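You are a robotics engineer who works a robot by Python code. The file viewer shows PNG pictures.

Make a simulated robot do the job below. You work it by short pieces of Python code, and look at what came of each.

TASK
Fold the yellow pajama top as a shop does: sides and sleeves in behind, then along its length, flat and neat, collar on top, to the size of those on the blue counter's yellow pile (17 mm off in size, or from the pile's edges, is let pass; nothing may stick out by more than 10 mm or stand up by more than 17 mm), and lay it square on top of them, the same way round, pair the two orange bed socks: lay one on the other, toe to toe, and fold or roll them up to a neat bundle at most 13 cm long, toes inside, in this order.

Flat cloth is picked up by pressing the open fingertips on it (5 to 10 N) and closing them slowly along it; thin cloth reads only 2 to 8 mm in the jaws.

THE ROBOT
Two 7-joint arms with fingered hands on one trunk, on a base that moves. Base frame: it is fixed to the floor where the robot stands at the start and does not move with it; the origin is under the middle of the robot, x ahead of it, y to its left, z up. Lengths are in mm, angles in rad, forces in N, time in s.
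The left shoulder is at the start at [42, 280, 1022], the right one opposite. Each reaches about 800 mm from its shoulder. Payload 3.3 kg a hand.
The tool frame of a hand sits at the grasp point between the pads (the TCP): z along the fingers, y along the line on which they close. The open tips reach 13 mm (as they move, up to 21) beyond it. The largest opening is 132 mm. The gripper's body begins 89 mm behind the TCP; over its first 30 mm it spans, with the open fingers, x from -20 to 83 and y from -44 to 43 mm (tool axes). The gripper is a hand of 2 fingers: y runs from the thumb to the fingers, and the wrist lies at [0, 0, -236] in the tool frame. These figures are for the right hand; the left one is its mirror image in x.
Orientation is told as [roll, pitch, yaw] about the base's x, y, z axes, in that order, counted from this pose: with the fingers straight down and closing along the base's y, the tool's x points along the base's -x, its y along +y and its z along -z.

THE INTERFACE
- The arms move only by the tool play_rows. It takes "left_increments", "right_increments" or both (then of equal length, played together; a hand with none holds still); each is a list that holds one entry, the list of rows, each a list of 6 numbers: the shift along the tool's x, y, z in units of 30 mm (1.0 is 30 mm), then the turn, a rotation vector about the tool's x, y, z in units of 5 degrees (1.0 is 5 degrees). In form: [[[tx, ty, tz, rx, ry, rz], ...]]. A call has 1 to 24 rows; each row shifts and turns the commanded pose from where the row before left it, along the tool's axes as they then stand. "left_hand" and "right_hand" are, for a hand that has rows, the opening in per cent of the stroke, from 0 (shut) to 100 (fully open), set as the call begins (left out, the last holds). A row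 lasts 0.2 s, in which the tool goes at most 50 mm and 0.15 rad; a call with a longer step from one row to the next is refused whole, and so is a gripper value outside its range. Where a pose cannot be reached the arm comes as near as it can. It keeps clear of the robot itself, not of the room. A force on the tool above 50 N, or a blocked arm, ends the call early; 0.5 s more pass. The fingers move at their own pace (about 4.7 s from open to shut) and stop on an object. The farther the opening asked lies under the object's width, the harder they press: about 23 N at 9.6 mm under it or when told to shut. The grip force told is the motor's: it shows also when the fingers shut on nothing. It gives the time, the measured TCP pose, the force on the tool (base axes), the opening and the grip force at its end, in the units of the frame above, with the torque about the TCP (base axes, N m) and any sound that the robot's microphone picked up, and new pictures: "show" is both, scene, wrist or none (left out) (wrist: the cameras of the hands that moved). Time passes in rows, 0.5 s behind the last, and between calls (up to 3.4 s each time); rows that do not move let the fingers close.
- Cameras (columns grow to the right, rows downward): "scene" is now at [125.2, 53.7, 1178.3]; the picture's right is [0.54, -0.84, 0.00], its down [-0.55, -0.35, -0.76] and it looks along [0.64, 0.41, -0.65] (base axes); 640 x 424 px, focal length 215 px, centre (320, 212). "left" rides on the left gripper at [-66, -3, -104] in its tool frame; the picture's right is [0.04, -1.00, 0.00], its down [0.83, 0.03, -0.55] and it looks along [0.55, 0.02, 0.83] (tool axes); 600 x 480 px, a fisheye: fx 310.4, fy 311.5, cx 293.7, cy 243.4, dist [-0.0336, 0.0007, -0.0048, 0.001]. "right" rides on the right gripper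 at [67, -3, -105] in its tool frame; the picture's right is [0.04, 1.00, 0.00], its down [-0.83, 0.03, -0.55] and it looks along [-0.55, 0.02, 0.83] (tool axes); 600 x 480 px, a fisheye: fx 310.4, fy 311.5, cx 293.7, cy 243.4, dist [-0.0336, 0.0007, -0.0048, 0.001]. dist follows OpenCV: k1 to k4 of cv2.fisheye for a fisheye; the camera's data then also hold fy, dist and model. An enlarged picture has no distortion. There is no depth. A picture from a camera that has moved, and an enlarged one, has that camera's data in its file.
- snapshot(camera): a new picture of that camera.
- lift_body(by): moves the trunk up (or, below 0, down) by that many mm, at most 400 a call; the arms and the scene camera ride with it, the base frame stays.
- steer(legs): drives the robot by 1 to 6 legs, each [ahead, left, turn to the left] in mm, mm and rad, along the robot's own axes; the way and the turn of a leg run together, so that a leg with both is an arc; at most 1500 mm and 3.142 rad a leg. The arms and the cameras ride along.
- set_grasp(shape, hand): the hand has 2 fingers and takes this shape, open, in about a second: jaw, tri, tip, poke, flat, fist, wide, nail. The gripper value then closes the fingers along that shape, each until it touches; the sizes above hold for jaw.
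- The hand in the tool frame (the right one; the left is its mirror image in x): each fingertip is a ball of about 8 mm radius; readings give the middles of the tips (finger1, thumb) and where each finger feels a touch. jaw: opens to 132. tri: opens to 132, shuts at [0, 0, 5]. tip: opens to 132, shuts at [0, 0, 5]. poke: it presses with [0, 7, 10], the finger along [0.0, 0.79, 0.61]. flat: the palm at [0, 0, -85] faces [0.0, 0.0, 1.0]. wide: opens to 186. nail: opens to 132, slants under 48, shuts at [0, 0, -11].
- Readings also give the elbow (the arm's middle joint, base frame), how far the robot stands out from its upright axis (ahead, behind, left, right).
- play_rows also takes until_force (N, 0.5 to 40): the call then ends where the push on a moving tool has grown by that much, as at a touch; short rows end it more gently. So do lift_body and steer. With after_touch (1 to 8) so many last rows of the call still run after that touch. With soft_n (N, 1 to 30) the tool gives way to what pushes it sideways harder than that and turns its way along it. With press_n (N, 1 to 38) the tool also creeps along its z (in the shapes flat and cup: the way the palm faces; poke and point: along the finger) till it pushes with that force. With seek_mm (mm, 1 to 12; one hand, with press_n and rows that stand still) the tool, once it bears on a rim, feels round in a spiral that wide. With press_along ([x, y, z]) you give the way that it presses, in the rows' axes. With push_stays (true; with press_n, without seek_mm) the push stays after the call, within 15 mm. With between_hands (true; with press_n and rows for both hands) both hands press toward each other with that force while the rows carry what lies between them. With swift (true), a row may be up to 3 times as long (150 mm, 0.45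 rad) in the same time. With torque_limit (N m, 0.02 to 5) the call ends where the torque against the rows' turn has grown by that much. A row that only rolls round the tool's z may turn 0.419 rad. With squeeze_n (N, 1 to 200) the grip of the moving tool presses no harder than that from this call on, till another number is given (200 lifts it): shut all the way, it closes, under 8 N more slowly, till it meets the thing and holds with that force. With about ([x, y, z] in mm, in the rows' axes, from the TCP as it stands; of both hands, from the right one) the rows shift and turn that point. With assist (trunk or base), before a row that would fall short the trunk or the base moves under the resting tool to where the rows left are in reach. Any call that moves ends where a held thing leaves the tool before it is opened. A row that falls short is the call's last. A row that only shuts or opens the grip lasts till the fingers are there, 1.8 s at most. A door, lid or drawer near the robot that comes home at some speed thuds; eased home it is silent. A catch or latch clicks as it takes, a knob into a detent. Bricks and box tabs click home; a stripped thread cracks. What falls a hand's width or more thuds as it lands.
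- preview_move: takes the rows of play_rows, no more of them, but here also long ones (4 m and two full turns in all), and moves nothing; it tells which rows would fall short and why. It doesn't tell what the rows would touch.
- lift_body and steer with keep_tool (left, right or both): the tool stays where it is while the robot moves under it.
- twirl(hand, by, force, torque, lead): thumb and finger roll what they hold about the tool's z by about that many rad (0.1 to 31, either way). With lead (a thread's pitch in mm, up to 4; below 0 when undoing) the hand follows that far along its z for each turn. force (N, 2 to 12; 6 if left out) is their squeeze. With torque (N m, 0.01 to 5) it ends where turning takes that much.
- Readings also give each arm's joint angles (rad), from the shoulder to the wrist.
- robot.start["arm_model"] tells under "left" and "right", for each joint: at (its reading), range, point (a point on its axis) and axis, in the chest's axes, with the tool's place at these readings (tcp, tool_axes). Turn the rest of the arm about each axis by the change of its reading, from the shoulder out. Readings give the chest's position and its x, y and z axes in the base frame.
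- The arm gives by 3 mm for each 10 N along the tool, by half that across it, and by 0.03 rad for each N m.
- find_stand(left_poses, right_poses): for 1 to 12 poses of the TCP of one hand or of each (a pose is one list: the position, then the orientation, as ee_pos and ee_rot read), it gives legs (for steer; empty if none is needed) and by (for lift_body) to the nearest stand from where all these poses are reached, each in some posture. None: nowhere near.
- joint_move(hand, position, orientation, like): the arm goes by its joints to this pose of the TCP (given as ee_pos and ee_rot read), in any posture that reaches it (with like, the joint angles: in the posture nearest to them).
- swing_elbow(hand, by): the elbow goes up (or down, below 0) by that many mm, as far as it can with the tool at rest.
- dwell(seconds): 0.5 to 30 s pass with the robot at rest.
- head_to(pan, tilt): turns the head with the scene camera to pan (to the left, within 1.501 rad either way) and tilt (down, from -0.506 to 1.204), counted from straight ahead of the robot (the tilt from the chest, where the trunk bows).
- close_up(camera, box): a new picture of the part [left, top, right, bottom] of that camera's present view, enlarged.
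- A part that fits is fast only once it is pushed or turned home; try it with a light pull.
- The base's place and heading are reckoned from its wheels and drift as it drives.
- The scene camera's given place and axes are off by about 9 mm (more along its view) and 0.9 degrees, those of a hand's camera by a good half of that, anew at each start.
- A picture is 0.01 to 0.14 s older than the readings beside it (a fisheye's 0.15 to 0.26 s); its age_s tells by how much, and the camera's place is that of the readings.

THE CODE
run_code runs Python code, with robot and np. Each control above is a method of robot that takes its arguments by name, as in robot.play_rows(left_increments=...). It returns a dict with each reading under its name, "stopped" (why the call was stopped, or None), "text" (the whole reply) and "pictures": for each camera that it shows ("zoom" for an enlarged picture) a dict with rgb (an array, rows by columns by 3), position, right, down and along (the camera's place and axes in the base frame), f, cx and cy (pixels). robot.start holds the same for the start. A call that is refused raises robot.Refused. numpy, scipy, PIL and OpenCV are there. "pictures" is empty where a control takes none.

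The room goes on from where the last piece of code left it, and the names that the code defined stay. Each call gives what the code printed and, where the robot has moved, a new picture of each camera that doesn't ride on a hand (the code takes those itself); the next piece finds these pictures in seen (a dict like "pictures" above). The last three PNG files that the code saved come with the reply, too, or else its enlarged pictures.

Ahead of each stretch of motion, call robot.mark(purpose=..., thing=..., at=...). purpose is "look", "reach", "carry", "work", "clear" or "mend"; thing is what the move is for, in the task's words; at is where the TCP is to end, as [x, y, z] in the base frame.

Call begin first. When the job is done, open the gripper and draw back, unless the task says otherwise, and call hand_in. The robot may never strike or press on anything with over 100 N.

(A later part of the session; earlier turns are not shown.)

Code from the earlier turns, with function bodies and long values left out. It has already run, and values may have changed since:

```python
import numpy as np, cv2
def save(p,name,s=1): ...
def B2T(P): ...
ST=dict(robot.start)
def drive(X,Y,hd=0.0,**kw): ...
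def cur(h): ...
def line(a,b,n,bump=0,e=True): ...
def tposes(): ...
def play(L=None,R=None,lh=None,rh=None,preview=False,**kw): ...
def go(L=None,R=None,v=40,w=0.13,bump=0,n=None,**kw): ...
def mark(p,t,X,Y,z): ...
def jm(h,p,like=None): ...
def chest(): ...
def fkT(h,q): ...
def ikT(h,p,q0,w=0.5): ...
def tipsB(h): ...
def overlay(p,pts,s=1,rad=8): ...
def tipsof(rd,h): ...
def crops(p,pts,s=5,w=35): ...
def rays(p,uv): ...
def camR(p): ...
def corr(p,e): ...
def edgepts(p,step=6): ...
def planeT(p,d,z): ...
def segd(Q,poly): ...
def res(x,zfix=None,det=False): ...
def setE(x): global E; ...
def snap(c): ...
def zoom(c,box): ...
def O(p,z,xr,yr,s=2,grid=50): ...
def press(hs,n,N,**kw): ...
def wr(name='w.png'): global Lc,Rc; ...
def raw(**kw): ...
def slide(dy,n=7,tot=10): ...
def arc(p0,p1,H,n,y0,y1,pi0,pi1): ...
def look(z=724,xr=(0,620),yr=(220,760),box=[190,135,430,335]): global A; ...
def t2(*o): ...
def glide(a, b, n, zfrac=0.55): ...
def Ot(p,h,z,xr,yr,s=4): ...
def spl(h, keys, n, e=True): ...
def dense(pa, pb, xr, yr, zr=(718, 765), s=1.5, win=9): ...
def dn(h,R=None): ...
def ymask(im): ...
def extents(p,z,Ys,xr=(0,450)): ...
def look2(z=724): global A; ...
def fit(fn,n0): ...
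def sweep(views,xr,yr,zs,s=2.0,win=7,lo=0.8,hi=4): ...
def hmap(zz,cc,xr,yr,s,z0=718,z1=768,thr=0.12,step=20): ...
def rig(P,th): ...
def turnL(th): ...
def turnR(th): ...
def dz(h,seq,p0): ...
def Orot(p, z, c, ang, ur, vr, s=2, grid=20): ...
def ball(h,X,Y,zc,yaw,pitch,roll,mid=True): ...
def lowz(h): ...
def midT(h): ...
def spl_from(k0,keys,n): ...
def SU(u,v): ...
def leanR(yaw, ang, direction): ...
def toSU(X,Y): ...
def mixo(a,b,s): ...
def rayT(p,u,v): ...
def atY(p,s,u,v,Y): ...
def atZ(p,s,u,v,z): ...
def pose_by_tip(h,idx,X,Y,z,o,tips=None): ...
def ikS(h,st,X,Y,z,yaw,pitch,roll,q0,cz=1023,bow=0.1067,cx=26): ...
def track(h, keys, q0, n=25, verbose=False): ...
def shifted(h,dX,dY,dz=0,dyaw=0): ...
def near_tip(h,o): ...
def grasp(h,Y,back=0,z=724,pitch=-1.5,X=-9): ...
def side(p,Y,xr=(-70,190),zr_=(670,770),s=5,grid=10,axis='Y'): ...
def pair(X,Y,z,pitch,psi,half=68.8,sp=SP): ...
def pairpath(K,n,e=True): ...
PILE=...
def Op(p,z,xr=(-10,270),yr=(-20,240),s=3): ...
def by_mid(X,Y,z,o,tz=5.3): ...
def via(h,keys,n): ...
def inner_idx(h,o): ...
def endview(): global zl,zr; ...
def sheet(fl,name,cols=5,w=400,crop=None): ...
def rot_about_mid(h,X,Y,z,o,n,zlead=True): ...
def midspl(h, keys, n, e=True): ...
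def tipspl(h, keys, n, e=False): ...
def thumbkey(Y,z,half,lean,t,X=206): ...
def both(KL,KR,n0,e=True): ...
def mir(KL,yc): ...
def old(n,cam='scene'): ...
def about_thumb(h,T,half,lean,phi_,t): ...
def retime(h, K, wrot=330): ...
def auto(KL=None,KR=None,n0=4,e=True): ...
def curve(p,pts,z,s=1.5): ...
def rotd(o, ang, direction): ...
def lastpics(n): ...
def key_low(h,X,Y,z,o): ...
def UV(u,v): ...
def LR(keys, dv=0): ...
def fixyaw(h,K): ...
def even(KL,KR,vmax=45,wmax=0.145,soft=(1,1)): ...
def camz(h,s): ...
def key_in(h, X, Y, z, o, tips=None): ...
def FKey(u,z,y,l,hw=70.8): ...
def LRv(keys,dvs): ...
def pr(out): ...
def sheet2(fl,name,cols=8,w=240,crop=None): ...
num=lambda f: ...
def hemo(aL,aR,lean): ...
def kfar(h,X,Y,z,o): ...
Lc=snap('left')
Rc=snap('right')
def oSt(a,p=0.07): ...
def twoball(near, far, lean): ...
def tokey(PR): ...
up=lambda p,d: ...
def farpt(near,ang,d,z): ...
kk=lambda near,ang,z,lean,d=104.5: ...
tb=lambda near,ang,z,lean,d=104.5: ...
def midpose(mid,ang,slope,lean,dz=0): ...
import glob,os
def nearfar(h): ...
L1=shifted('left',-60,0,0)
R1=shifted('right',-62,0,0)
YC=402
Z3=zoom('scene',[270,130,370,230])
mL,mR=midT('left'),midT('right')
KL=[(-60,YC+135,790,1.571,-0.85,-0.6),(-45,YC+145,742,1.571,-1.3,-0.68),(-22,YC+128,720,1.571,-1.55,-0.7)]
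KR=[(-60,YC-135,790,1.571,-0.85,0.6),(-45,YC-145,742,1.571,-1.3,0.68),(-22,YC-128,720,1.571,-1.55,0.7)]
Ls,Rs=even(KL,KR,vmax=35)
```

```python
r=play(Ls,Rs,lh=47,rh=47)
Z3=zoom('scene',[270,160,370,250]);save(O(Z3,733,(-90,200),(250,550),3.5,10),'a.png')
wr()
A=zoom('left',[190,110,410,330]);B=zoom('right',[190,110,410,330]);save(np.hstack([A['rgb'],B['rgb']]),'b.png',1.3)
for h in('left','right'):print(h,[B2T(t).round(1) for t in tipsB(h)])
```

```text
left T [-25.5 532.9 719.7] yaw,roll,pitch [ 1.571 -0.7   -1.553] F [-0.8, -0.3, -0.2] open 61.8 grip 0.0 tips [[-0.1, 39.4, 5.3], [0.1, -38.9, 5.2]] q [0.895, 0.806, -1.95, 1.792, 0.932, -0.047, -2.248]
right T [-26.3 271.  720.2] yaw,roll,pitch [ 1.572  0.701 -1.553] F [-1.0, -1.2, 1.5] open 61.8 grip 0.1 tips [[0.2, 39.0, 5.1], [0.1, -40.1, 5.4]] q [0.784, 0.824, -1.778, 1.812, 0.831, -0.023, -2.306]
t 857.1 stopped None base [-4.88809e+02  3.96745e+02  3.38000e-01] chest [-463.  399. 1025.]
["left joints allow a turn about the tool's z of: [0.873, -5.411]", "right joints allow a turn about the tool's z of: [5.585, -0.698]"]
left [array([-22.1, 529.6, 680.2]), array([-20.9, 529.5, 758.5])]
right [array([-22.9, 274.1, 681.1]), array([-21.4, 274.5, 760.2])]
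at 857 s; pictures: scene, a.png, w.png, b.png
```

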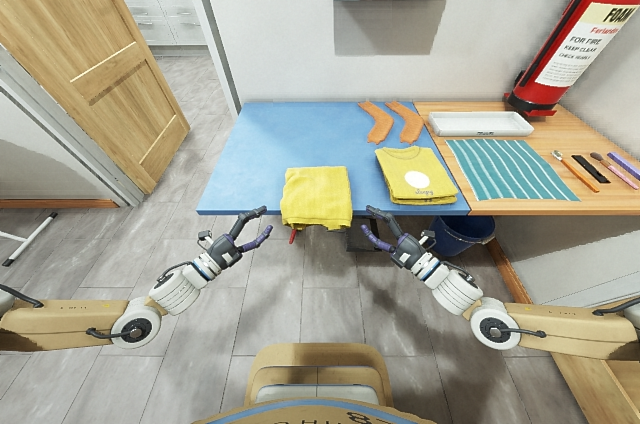

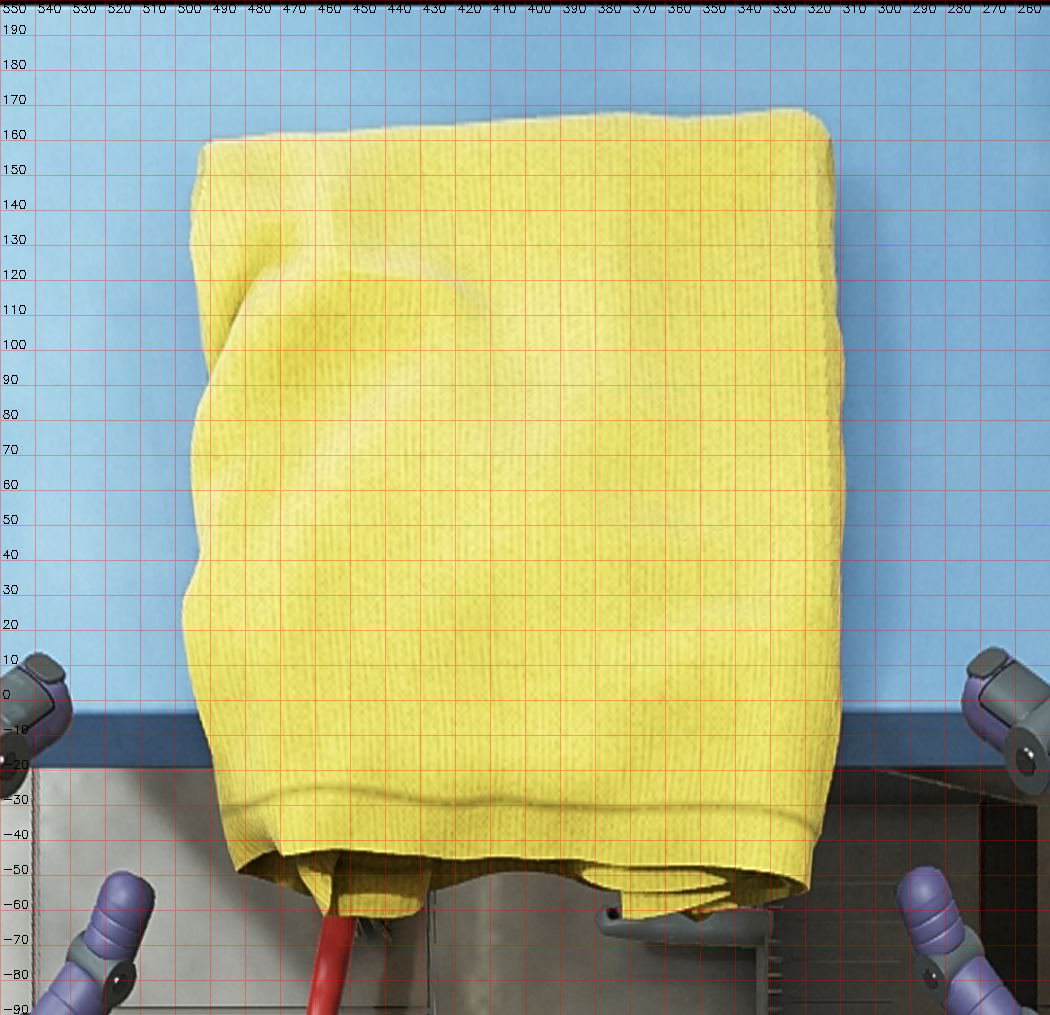

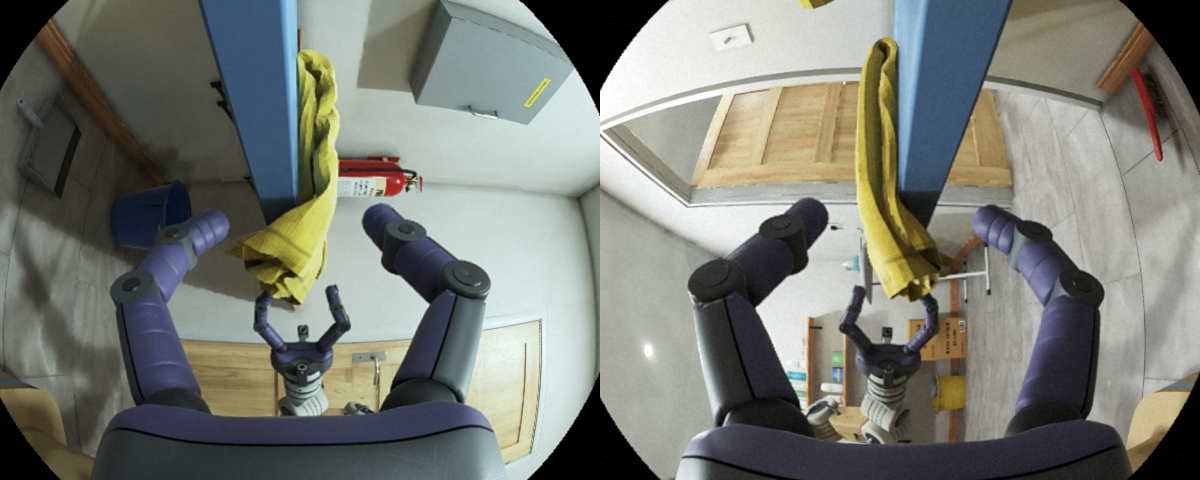

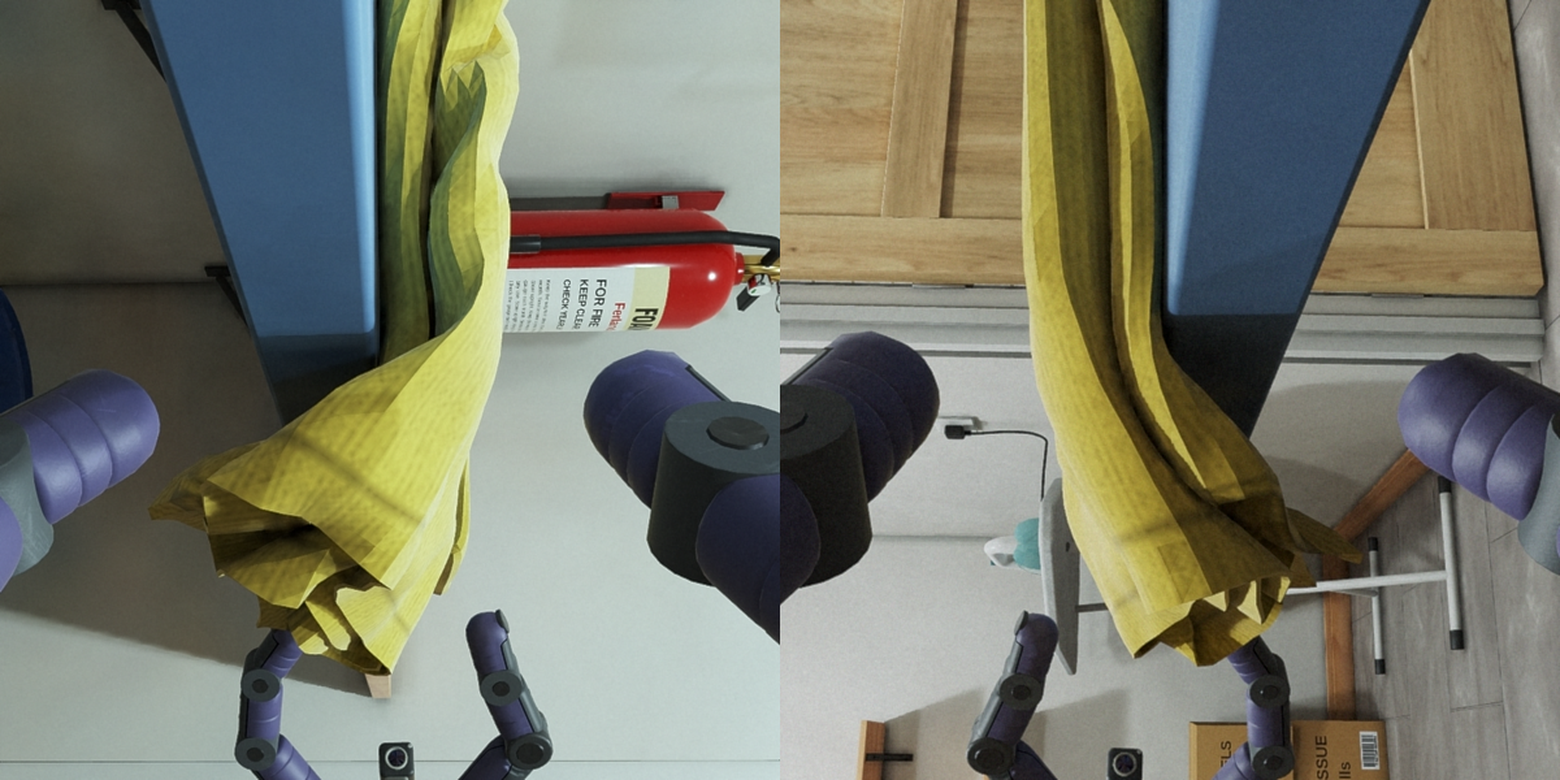

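```python
KL=[(-9,512,718.5,1.571,-1.55,-0.7),(-5.5,485,718,1.571,-1.55,-0.7),(-5.5,457,718,1.571,-1.55,-0.7)]
KR=[(-9,288,718,1.571,-1.55,0.7),(-5.5,312,717,1.571,-1.55,0.7),(-5.5,337,717,1.571,-1.55,0.7)]
Ls,Rs=even(KL,KR,vmax=18);print(len(Ls))
r=play(Ls,Rs)
Z3=zoom('scene',[280,180,360,245]);save(Z3,'a.png',1.4)
wr()
for h in('left','right'):print(h,[B2T(t).round(1) for t in tipsB(h)])
```

```text
6
left T [ -9.7 461.  717.8] yaw,roll,pitch [ 1.572 -0.699 -1.55 ] F [-0.8, 0.1, 0.2] open 61.8 grip 0.0 tips [[-0.1, 39.4, 5.3], [0.1, -38.9, 5.2]] q [0.881, 0.599, -1.883, 1.707, 0.89, -0.175, -2.297]
right T [ -9.2 333.2 716.7] yaw,roll,pitch [ 1.572  0.701 -1.55 ] F [-0.9, -1.0, 1.5] open 61.8 grip 0.1 tips [[0.2, 39.0, 5.1], [0.1, -40.1, 5.4]] q [0.787, 0.632, -1.733, 1.723, 0.796, -0.124, -2.344]
t 858.9 stopped None base [-4.88809e+02  3.96745e+02  3.38000e-01] chest [-462.  399. 1025.]
["left joints allow a turn about the tool's z of: [0.873, -6.109]", "right joints allow a turn about the tool's z of: [6.109, -0.698]"]
left [array([ -6.4, 457.7, 678.3]), array([ -5. , 457.6, 756.6])]
right [array([ -5.9, 336.3, 677.6]), array([ -4.2, 336.6, 756.7])]
at 859 s; pictures: scene, a.png, w.png
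```

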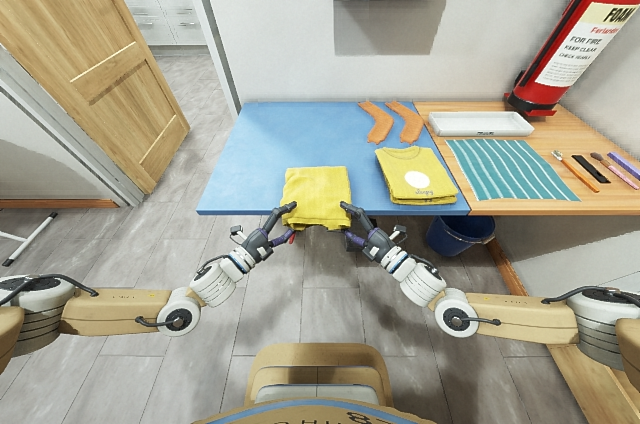

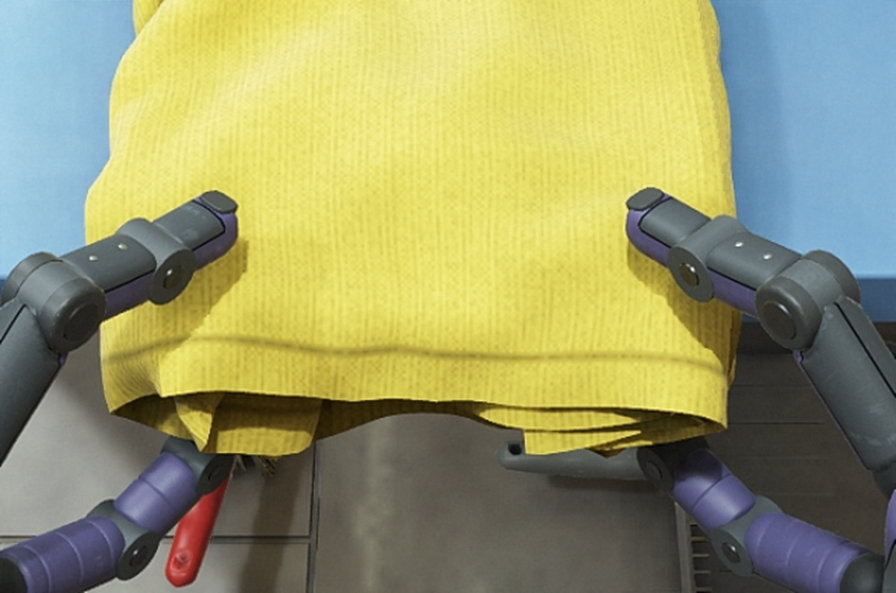

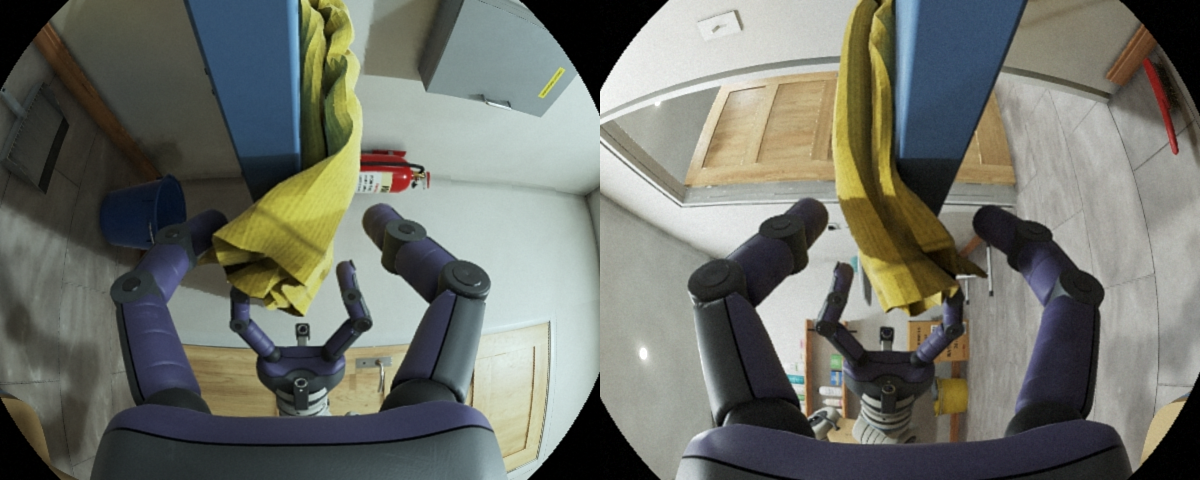

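```python
L1=shifted('left',0,0,12.5);R1=shifted('right',0,0,13.5)
Ls=line(cur('left'),L1,5,0)+[L1]*7;Rs=line(cur('right'),R1,5,0)+[R1]*7
r=play(Ls,Rs,lh=0,rh=0)
Z3=zoom('scene',[280,180,360,245]);save(Z3,'a.png',1.4)
wr()
for h in('left','right'):print(h,[B2T(t).round(1) for t in tipsB(h)])
```

```text
left T [ -9.7 460.8 730.5] yaw,roll,pitch [ 1.57  -0.699 -1.548] F [-1.0, 0.0, -0.4] open 0.0 grip 23.1 tips [[0.3, 12.7, 5.9], [0.7, -7.0, 6.4]] q [0.925, 0.613, -1.909, 1.763, 0.899, -0.215, -2.302]
right T [ -8.9 333.1 729.9] yaw,roll,pitch [ 1.572  0.701 -1.55 ] F [-1.0, -1.0, 1.1] open 0.0 grip 23.1 tips [[0.6, 11.2, 6.4], [0.2, -7.6, 5.6]] q [0.808, 0.654, -1.726, 1.78, 0.78, -0.161, -2.356]
t 862.0 stopped None base [-4.88809e+02  3.96745e+02  3.38000e-01] chest [-462.  399. 1025.]
["left joints allow a turn about the tool's z of: [0.873, -6.109]", "right joints allow a turn about the tool's z of: [6.109, -0.698]"]
left [array([ -5.6, 456.8, 717.7]), array([ -5.1, 456.2, 737.4])]
right [array([ -3.8, 336.7, 718.6]), array([ -4.3, 336.5, 737.4])]
at 863 s; pictures: scene, a.png, w.png
```

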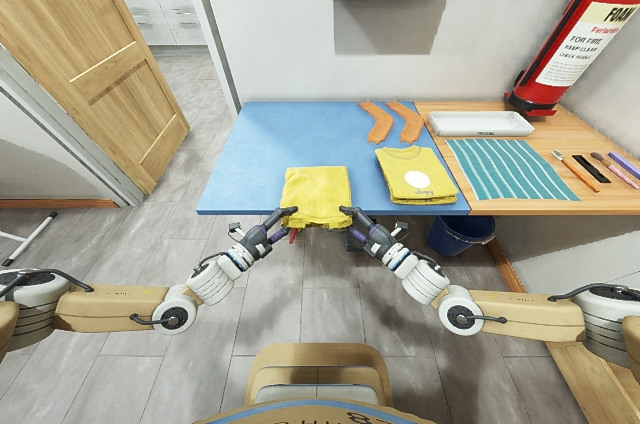

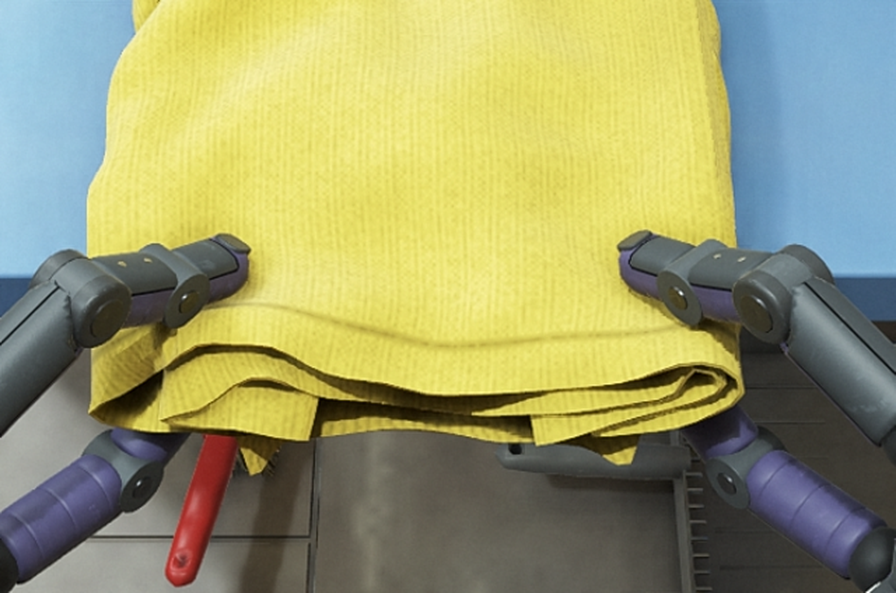

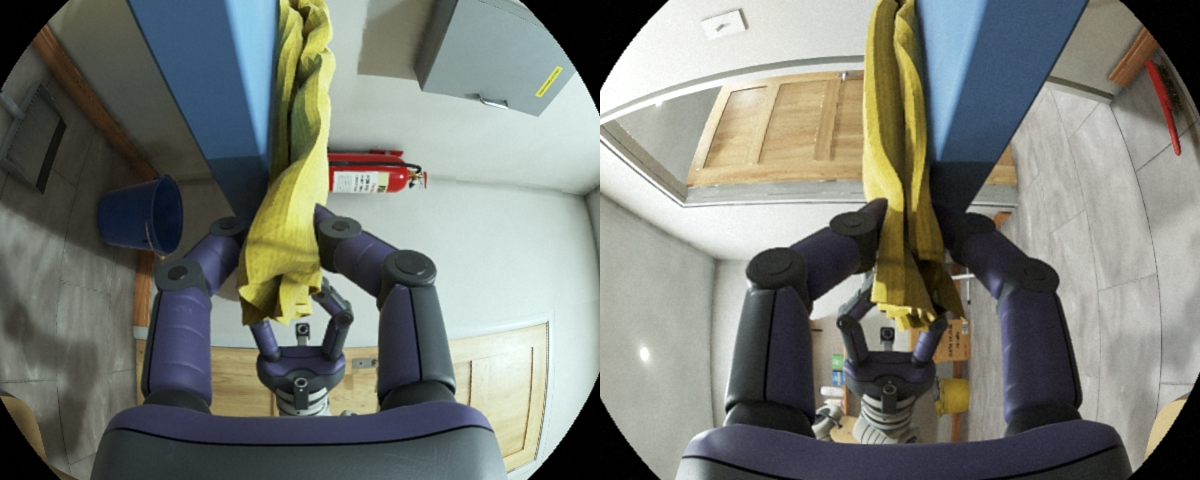

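```python
P=[(-3,765,-1.35),(8,820,-0.95),(10,880,-0.5),(-10,935,-0.15),(-90,960,0.05),(-228,962,0.25)]
yl,yr=457.0,336.3
KL=[(x,yl,z,1.571,p,-0.7) for x,z,p in P];KR=[(x,yr,z,1.571,p,0.7) for x,z,p in P]
Ls,Rs=even(KL,KR,vmax=32,wmax=0.13);print(len(Ls))
r=play(Ls,Rs,preview=True)
```

```text
19
every row is in reach
left fingertips at the last pose, as now bent (base frame): [[39.0, 381.0, 964.0], [56.0, 387.0, 959.0]]
right fingertips at the last pose, as now bent (base frame): [[80.0, 267.0, 965.0], [97.0, 273.0, 960.0]]
at 866 s; pictures: scene
```

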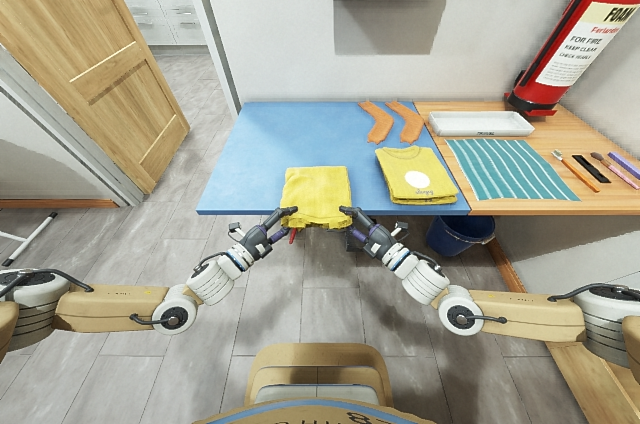

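```python
mark('carry','yellow pajama top',190,113,790)
Ls,Rs=even(KL[:4],KR[:4],vmax=30,wmax=0.13);print(len(Ls))
r=play(Ls,Rs)
Z3=zoom('scene',[250,90,390,230]);save(Z3,'a.png',1.6)
wr()
for h in('left','right'):print(h,[B2T(t).round(1) for t in tipsB(h)])
```

```text
12
left T [-10.6 460.5 939.1] yaw,roll,pitch [ 1.568 -0.704 -0.145] F [-0.5, 0.0, -0.2] open 0.0 grip 22.8 tips [[-0.2, 12.4, 6.9], [0.0, -5.8, 5.4]] q [2.07, 0.524, -1.597, 1.56, -0.984, 0.513, -0.298]
right T [ -9.1 332.3 939.6] yaw,roll,pitch [ 1.564  0.701 -0.152] F [-0.8, -0.7, 0.2] open 0.0 grip 23.3 tips [[0.4, 11.5, 6.8], [0.1, -6.4, 4.9]] q [1.988, 0.534, -1.445, 1.543, -1.129, 0.456, -0.361]
t 869.0 stopped None base [-4.88809e+02  3.96745e+02  3.38000e-01] chest [-461.  399. 1024.]
["left joints allow a turn about the tool's z of: [3.142, -3.491]", "right joints allow a turn about the tool's z of: [3.491, -3.142]"]
left [array([-22.1, 456.2, 932. ]), array([ -4.3, 457. , 935.9])]
right [array([-19.7, 336.5, 932.5]), array([ -2.2, 335.4, 936.8])]
at 869 s; pictures: scene, a.png, w.png
```

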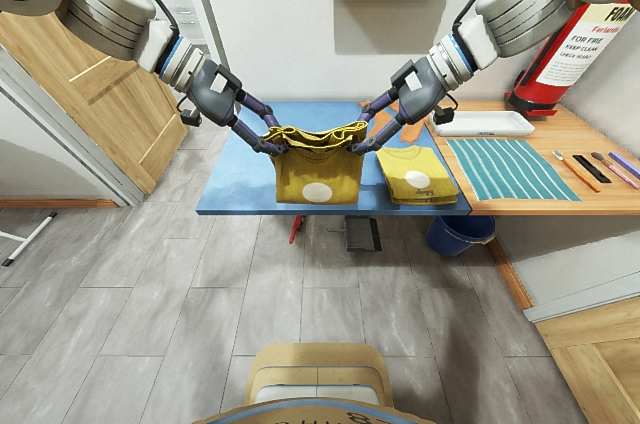

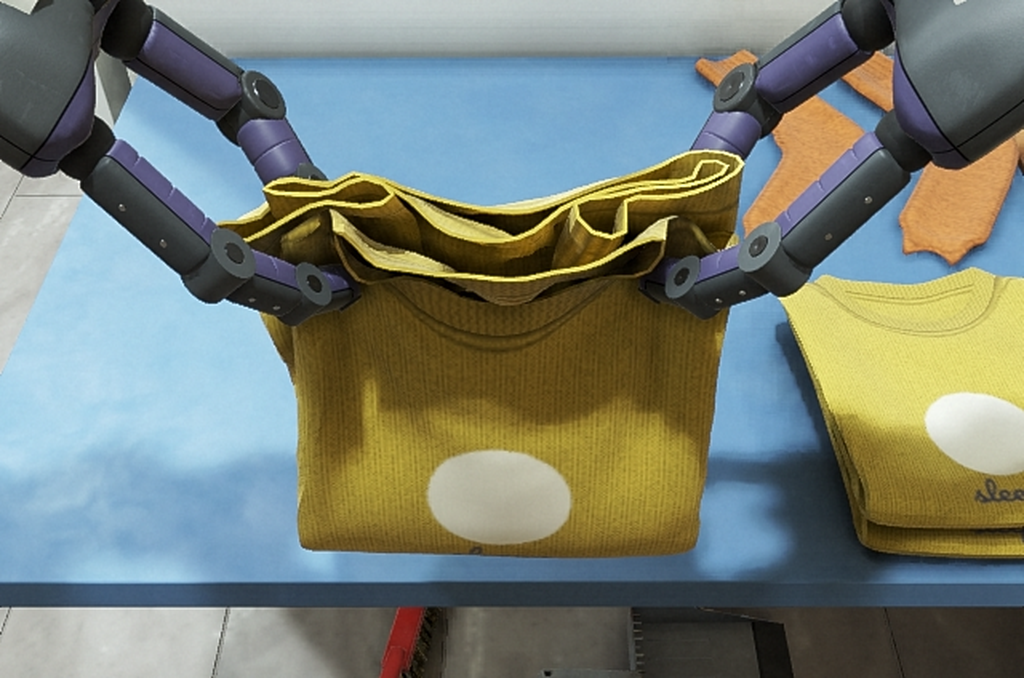

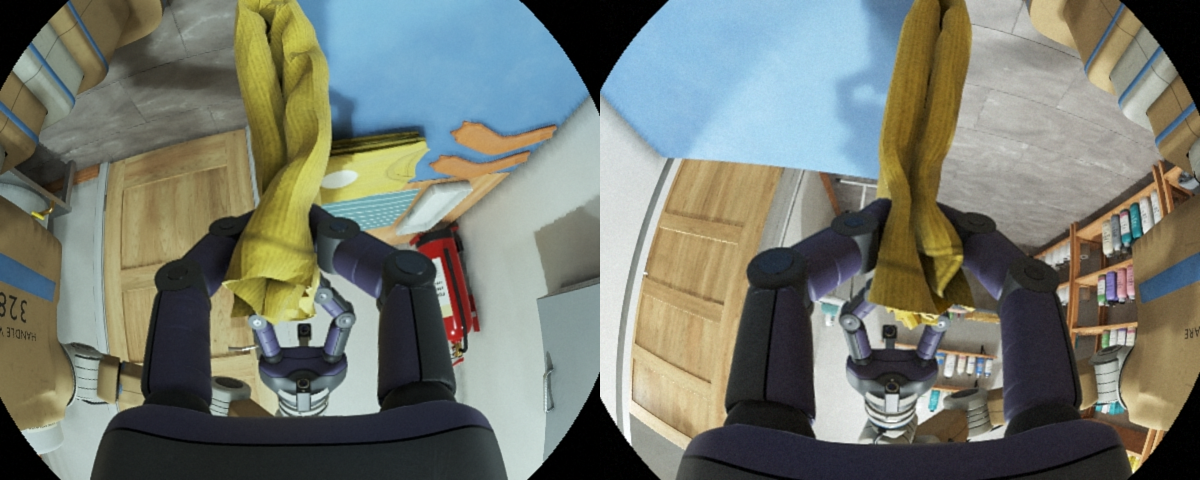

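```python
def atX(p,s,u,v,X):
    o,d=rayT(p,u/s,v/s);return (o+d*(X-o[0])/d[0]).round(1)
for nm,(u,v),X in [('foldL',(299,535),-15),('foldR',(699,540),-15),('botL',(320,551),-15),('botM',(500,555),-15),('botR',(680,555),-15),('midL',(297,400),-20),('midR',(716,400),-20),('upL',(292,330),-20),('upR',(728,300),-20),('hemL',(219,223),-20),('hemL2',(262,320),-12),('hemR',(744,160),0),('shR',(738,238),-22),('shL',(282,245),-22),('colL',(332,211),-25),('colR',(668,216),-25),('moonL',(428,497),-27),('moonR',(571,497),-27)]:
    print(nm,atX(Z3,1.6,u,v,X))
A=zoom('scene',[262,112,312,162]);B=zoom('scene',[330,112,380,162]);save(np.hstack([A['rgb'],B['rgb']]),'a.png',1.3)
A=zoom('left',[190,130,390,330]);B=zoom('right',[210,130,410,330]);save(np.hstack([A['rgb'],B['rgb']]),'b.png',1.3)
```

```text
foldL [-15.  495.  785.1]
foldR [-15.  302.2 781.6]
botL [-15.  486.6 773.1]
botM [-15.  398.4 770.2]
botR [-15.  309.9 770.3]
midL [-20.  480.2 875.3]
midR [-20.  308.8 875.4]
upL [-20.  476.2 910.7]
upR [-20.  311.8 924.4]
hemL [-20.  493.8 956.6]
hemL2 [-12.  489.2 909.2]
hemR [ -0.  310.8 968.3]
shR [-22.  313.  951.9]
shL [-22.  472.9 949.2]
colL [-25.  452.9 964.3]
colR [-25.  338.9 962.4]
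moonL [-27.  429.6 824.8]
moonR [-27.  366.1 824.9]
at 871 s; pictures: a.png, b.png
```

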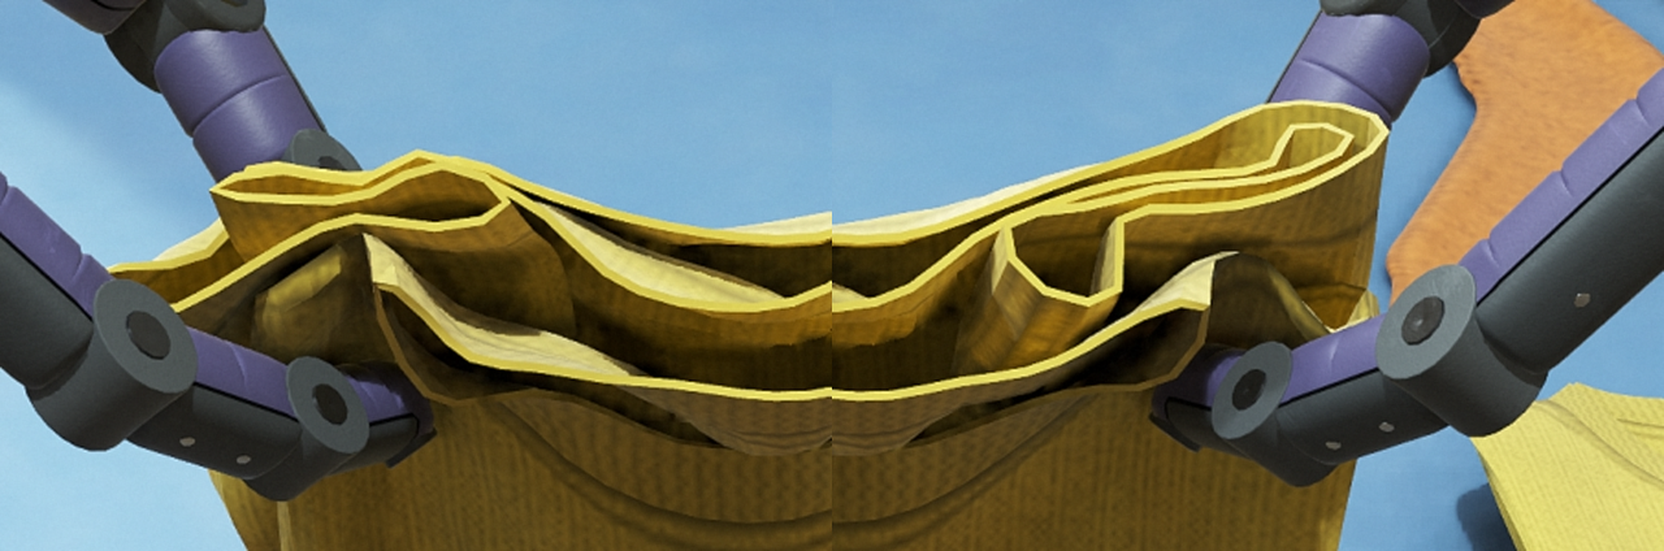

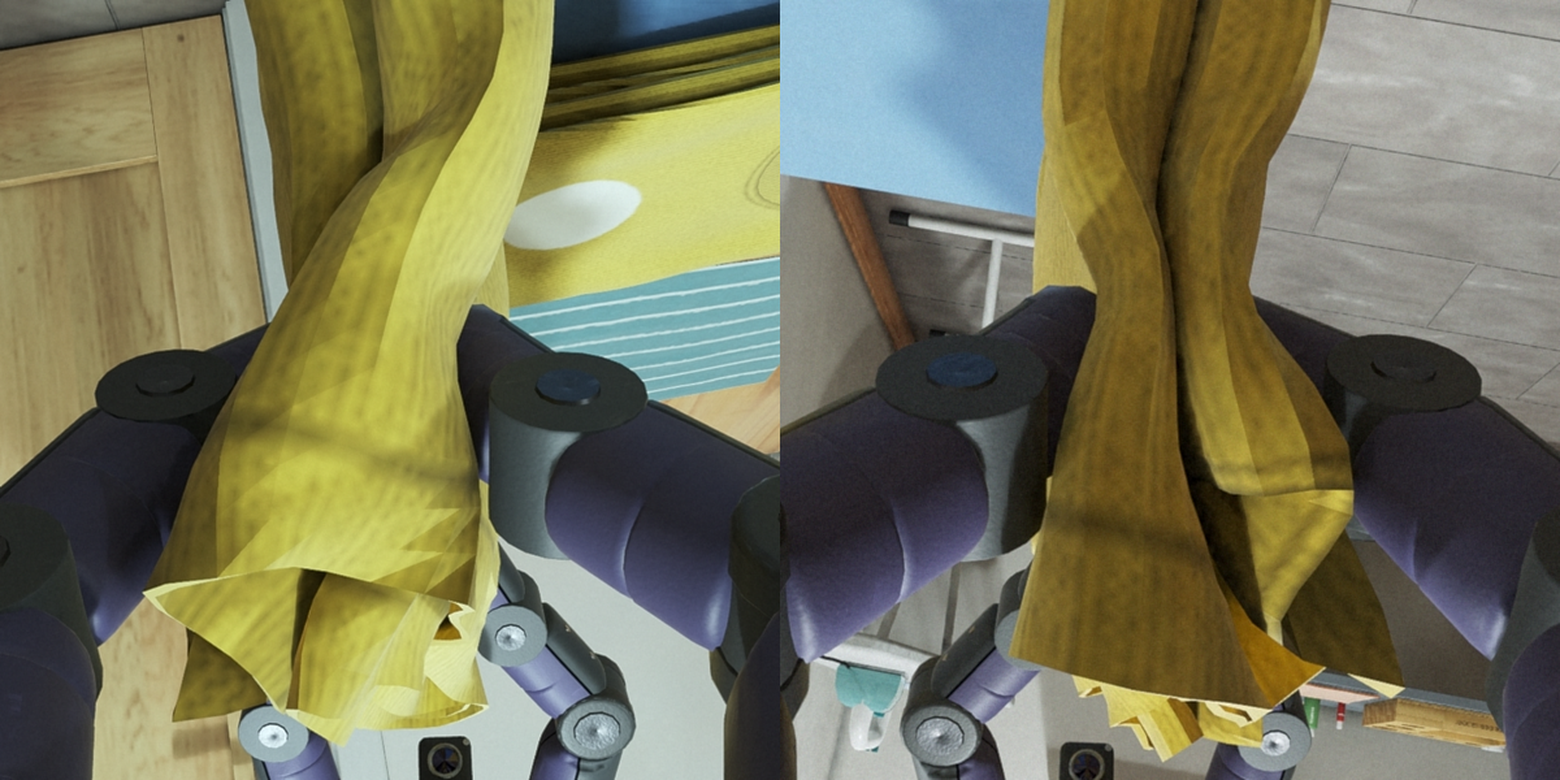

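```python
Ls,Rs=even(KL[4:],KR[4:],vmax=32,wmax=0.13);print(len(Ls))
r=play(Ls,Rs)
r=drive(-215,112);tposes()
Z3=zoom('scene',[235,130,405,340]);save(Z3,'a.png',1.6)
wr()
for h in('left','right'):print(h,[B2T(t).round(1) for t in tipsB(h)])
```

```text
9
left T [-226.6  460.5  965.5] yaw,roll,pitch [ 1.578 -0.696  0.241] F [-0.2, 0.0, 0.1] open 0.0 grip 22.8 tips [[-0.2, 12.4, 6.9], [0.0, -5.8, 5.4]] q [2.037, 0.724, -1.243, 2.231, -0.979, 0.653, 0.518]
right T [-227.   332.2  965.5] yaw,roll,pitch [1.569 0.698 0.248] F [-0.9, -0.5, 0.2] open 0.0 grip 23.1 tips [[0.4, 11.5, 6.8], [0.1, -6.4, 4.9]] q [1.923, 0.716, -1.079, 2.238, -1.112, 0.654, 0.497]
t 873.1 stopped None base [-4.88809e+02  3.96745e+02  3.38000e-01] chest [-462.  399. 1025.]
["left joints allow a turn about the tool's z of: [3.491, -2.443]", "right joints allow a turn about the tool's z of: [2.443, -3.491]"]
left T [ 48.3 179.6 965.1] yaw,roll,pitch [ 1.574 -0.696  0.246] F [-0.2, -0.1, 0.2] open 0.0 grip 22.8 tips [[-0.2, 12.4, 6.9], [0.0, -5.8, 5.4]] q [2.035, 0.724, -1.244, 2.231, -0.979, 0.653, 0.515]
right T [ 47.7  51.3 965.6] yaw,roll,pitch [1.57  0.698 0.251] F [-1.2, -0.4, 0.4] open 0.0 grip 22.7 tips [[0.4, 11.5, 6.8], [0.1, -6.4, 4.9]] q [1.923, 0.716, -1.079, 2.236, -1.112, 0.656, 0.496]
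t 875.9 stopped None base [-216.875  117.416    0.342] chest [-187.  119. 1025.]
left [array([ 35. , 175.3, 962.9]), array([ 52.9, 176.2, 959.7])]
right [array([ 35.2,  55.4, 963.2]), array([ 52.9,  54.4, 960.3])]
at 876 s; pictures: scene, a.png, w.png
```

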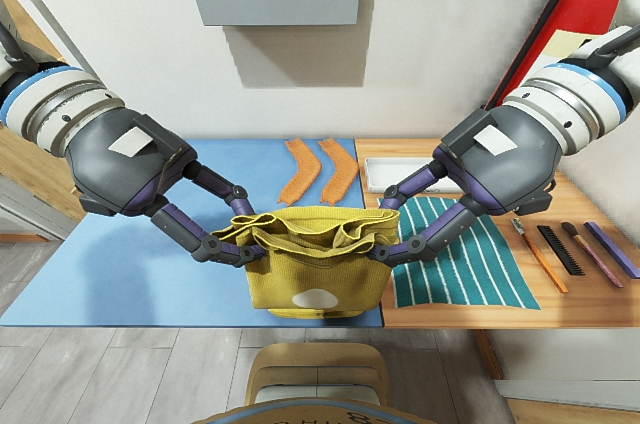

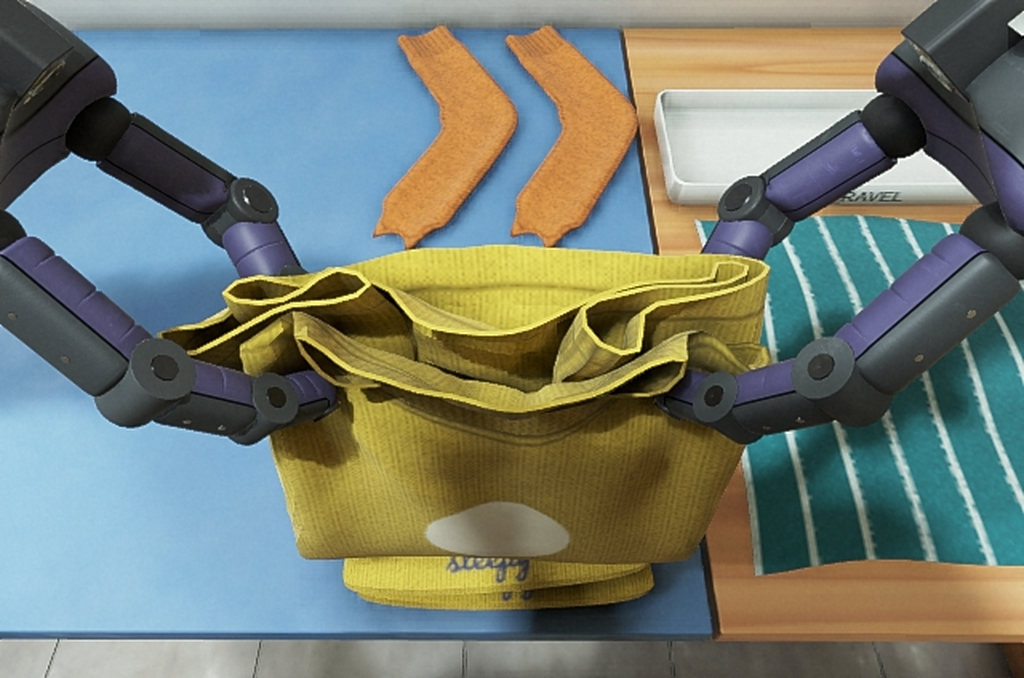

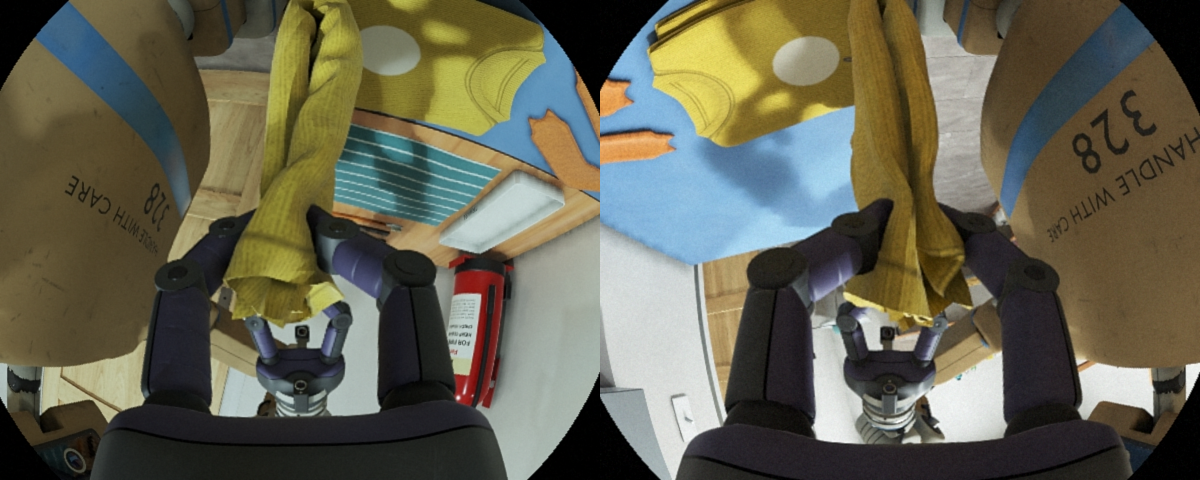

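```python
print('corner',atZ(Z3,1.6,717,634,719.5),'seam far',atZ(Z3,1.6,623,30,719.5),'toe',atZ(Z3,1.6,373,236,722),atZ(Z3,1.6,511,235,722))
S0=old('520_scene');S1=snap('scene')
a=O(S0,720,(-40,420),(-120,330),2,20);b=O(S1,720,(-40,420),(-120,330),2,20);save(np.hstack([a,b]),'a.png')
save(np.hstack([Op(Lc,761),Op(Rc,761)]),'b.png')
```

```text
corner [  8.1  -7.  719.5] seam far [604.3 -10.  719.5] toe [305.3 227.9 722. ] [306.4 112.5 722. ]
at 878 s; pictures: a.png, b.png
```

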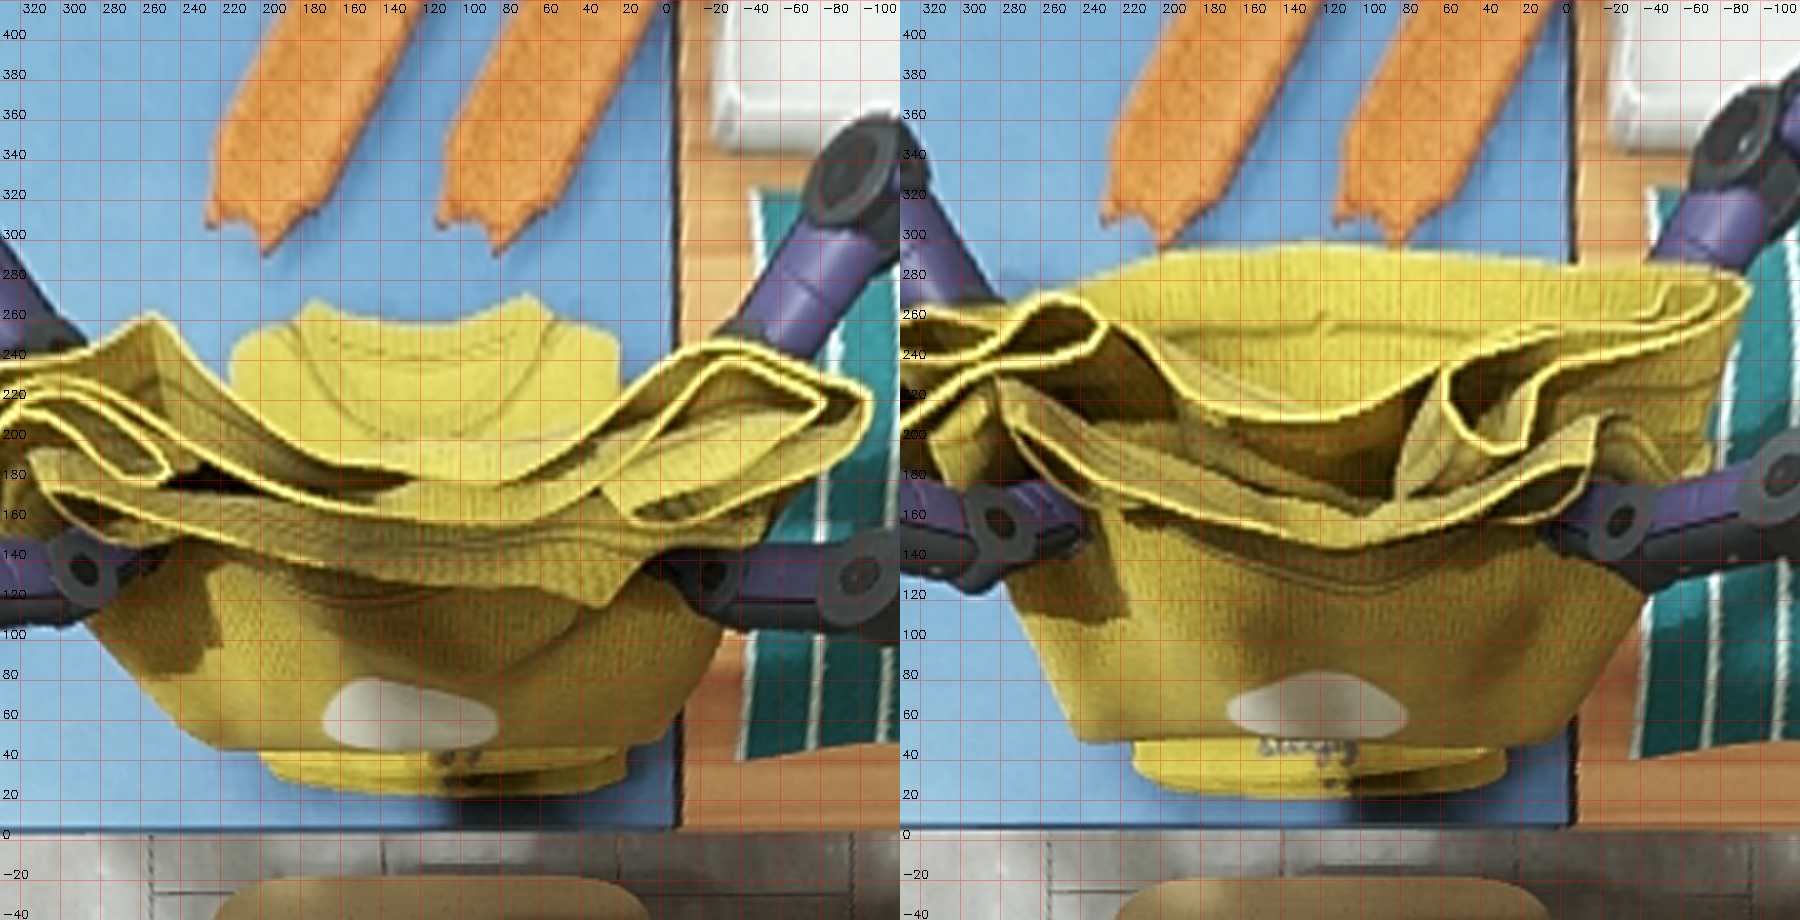

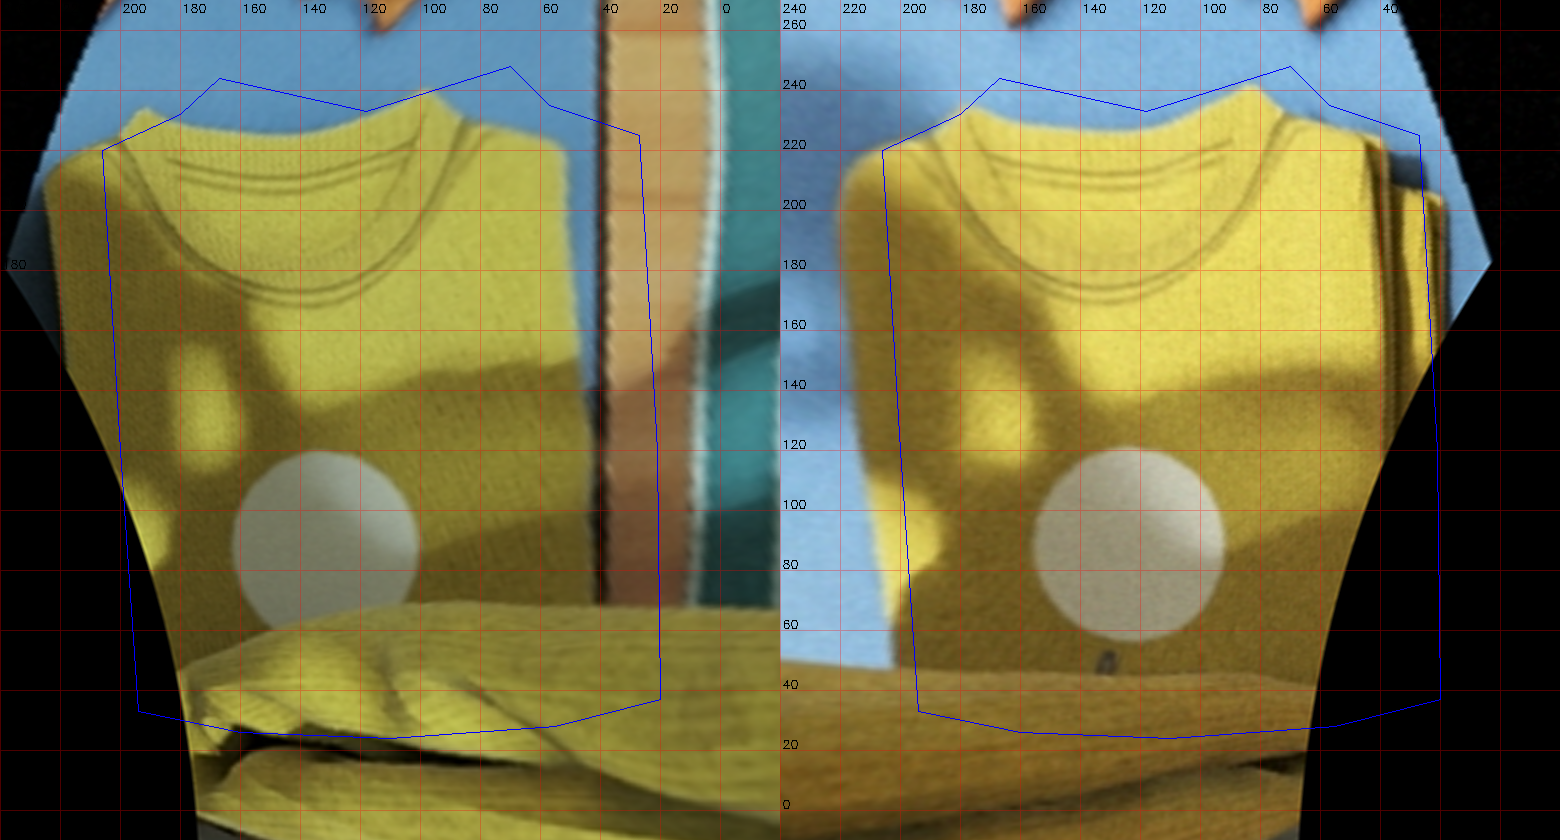

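```python
fl=sorted(glob.glob('pics/*_scene.png'),key=lambda f:int(os.path.basename(f).split('_')[0]))
ids=[int(os.path.basename(f).split('_')[0]) for f in fl];print(ids[-14:], [i for i in ids if 535<=i<=720])
ims=[]
for i in [479,494,ids[-9],ids[-7]]:
    p=old('%d_scene'%i);print(i,B2T(np.array(p['position'])).round())
    im=O(p,755,(-20,330),(-40,280),2.5,20);pts=np.array([[(280-y)*2.5,(330-x)*2.5] for x,y in PILE],np.int32);cv2.polylines(im,[pts],True,(0,0,255),1);ims.append(im)
save(np.vstack([np.hstack(ims[:2]),np.hstack(ims[2:])]),'a.png')
```

```text
[1713, 1719, 1724, 1726, 1728, 1731, 1738, 1743, 1748, 1750, 1755, 1761, 1765, 1766] [535, 541, 546, 552, 560, 565, 570, 575, 580, 585, 595, 600, 605, 610, 615, 619, 628, 632, 634, 642, 647, 655, 660, 665, 666, 670, 671, 675, 683, 689, 699, 705, 711, 717, 718]
479 [-346.  440. 1164.]
494 [-347.  440. 1165.]
1731 [-344.  390. 1165.]
1743 [-344.  390. 1165.]
at 878 s; pictures: a.png
```

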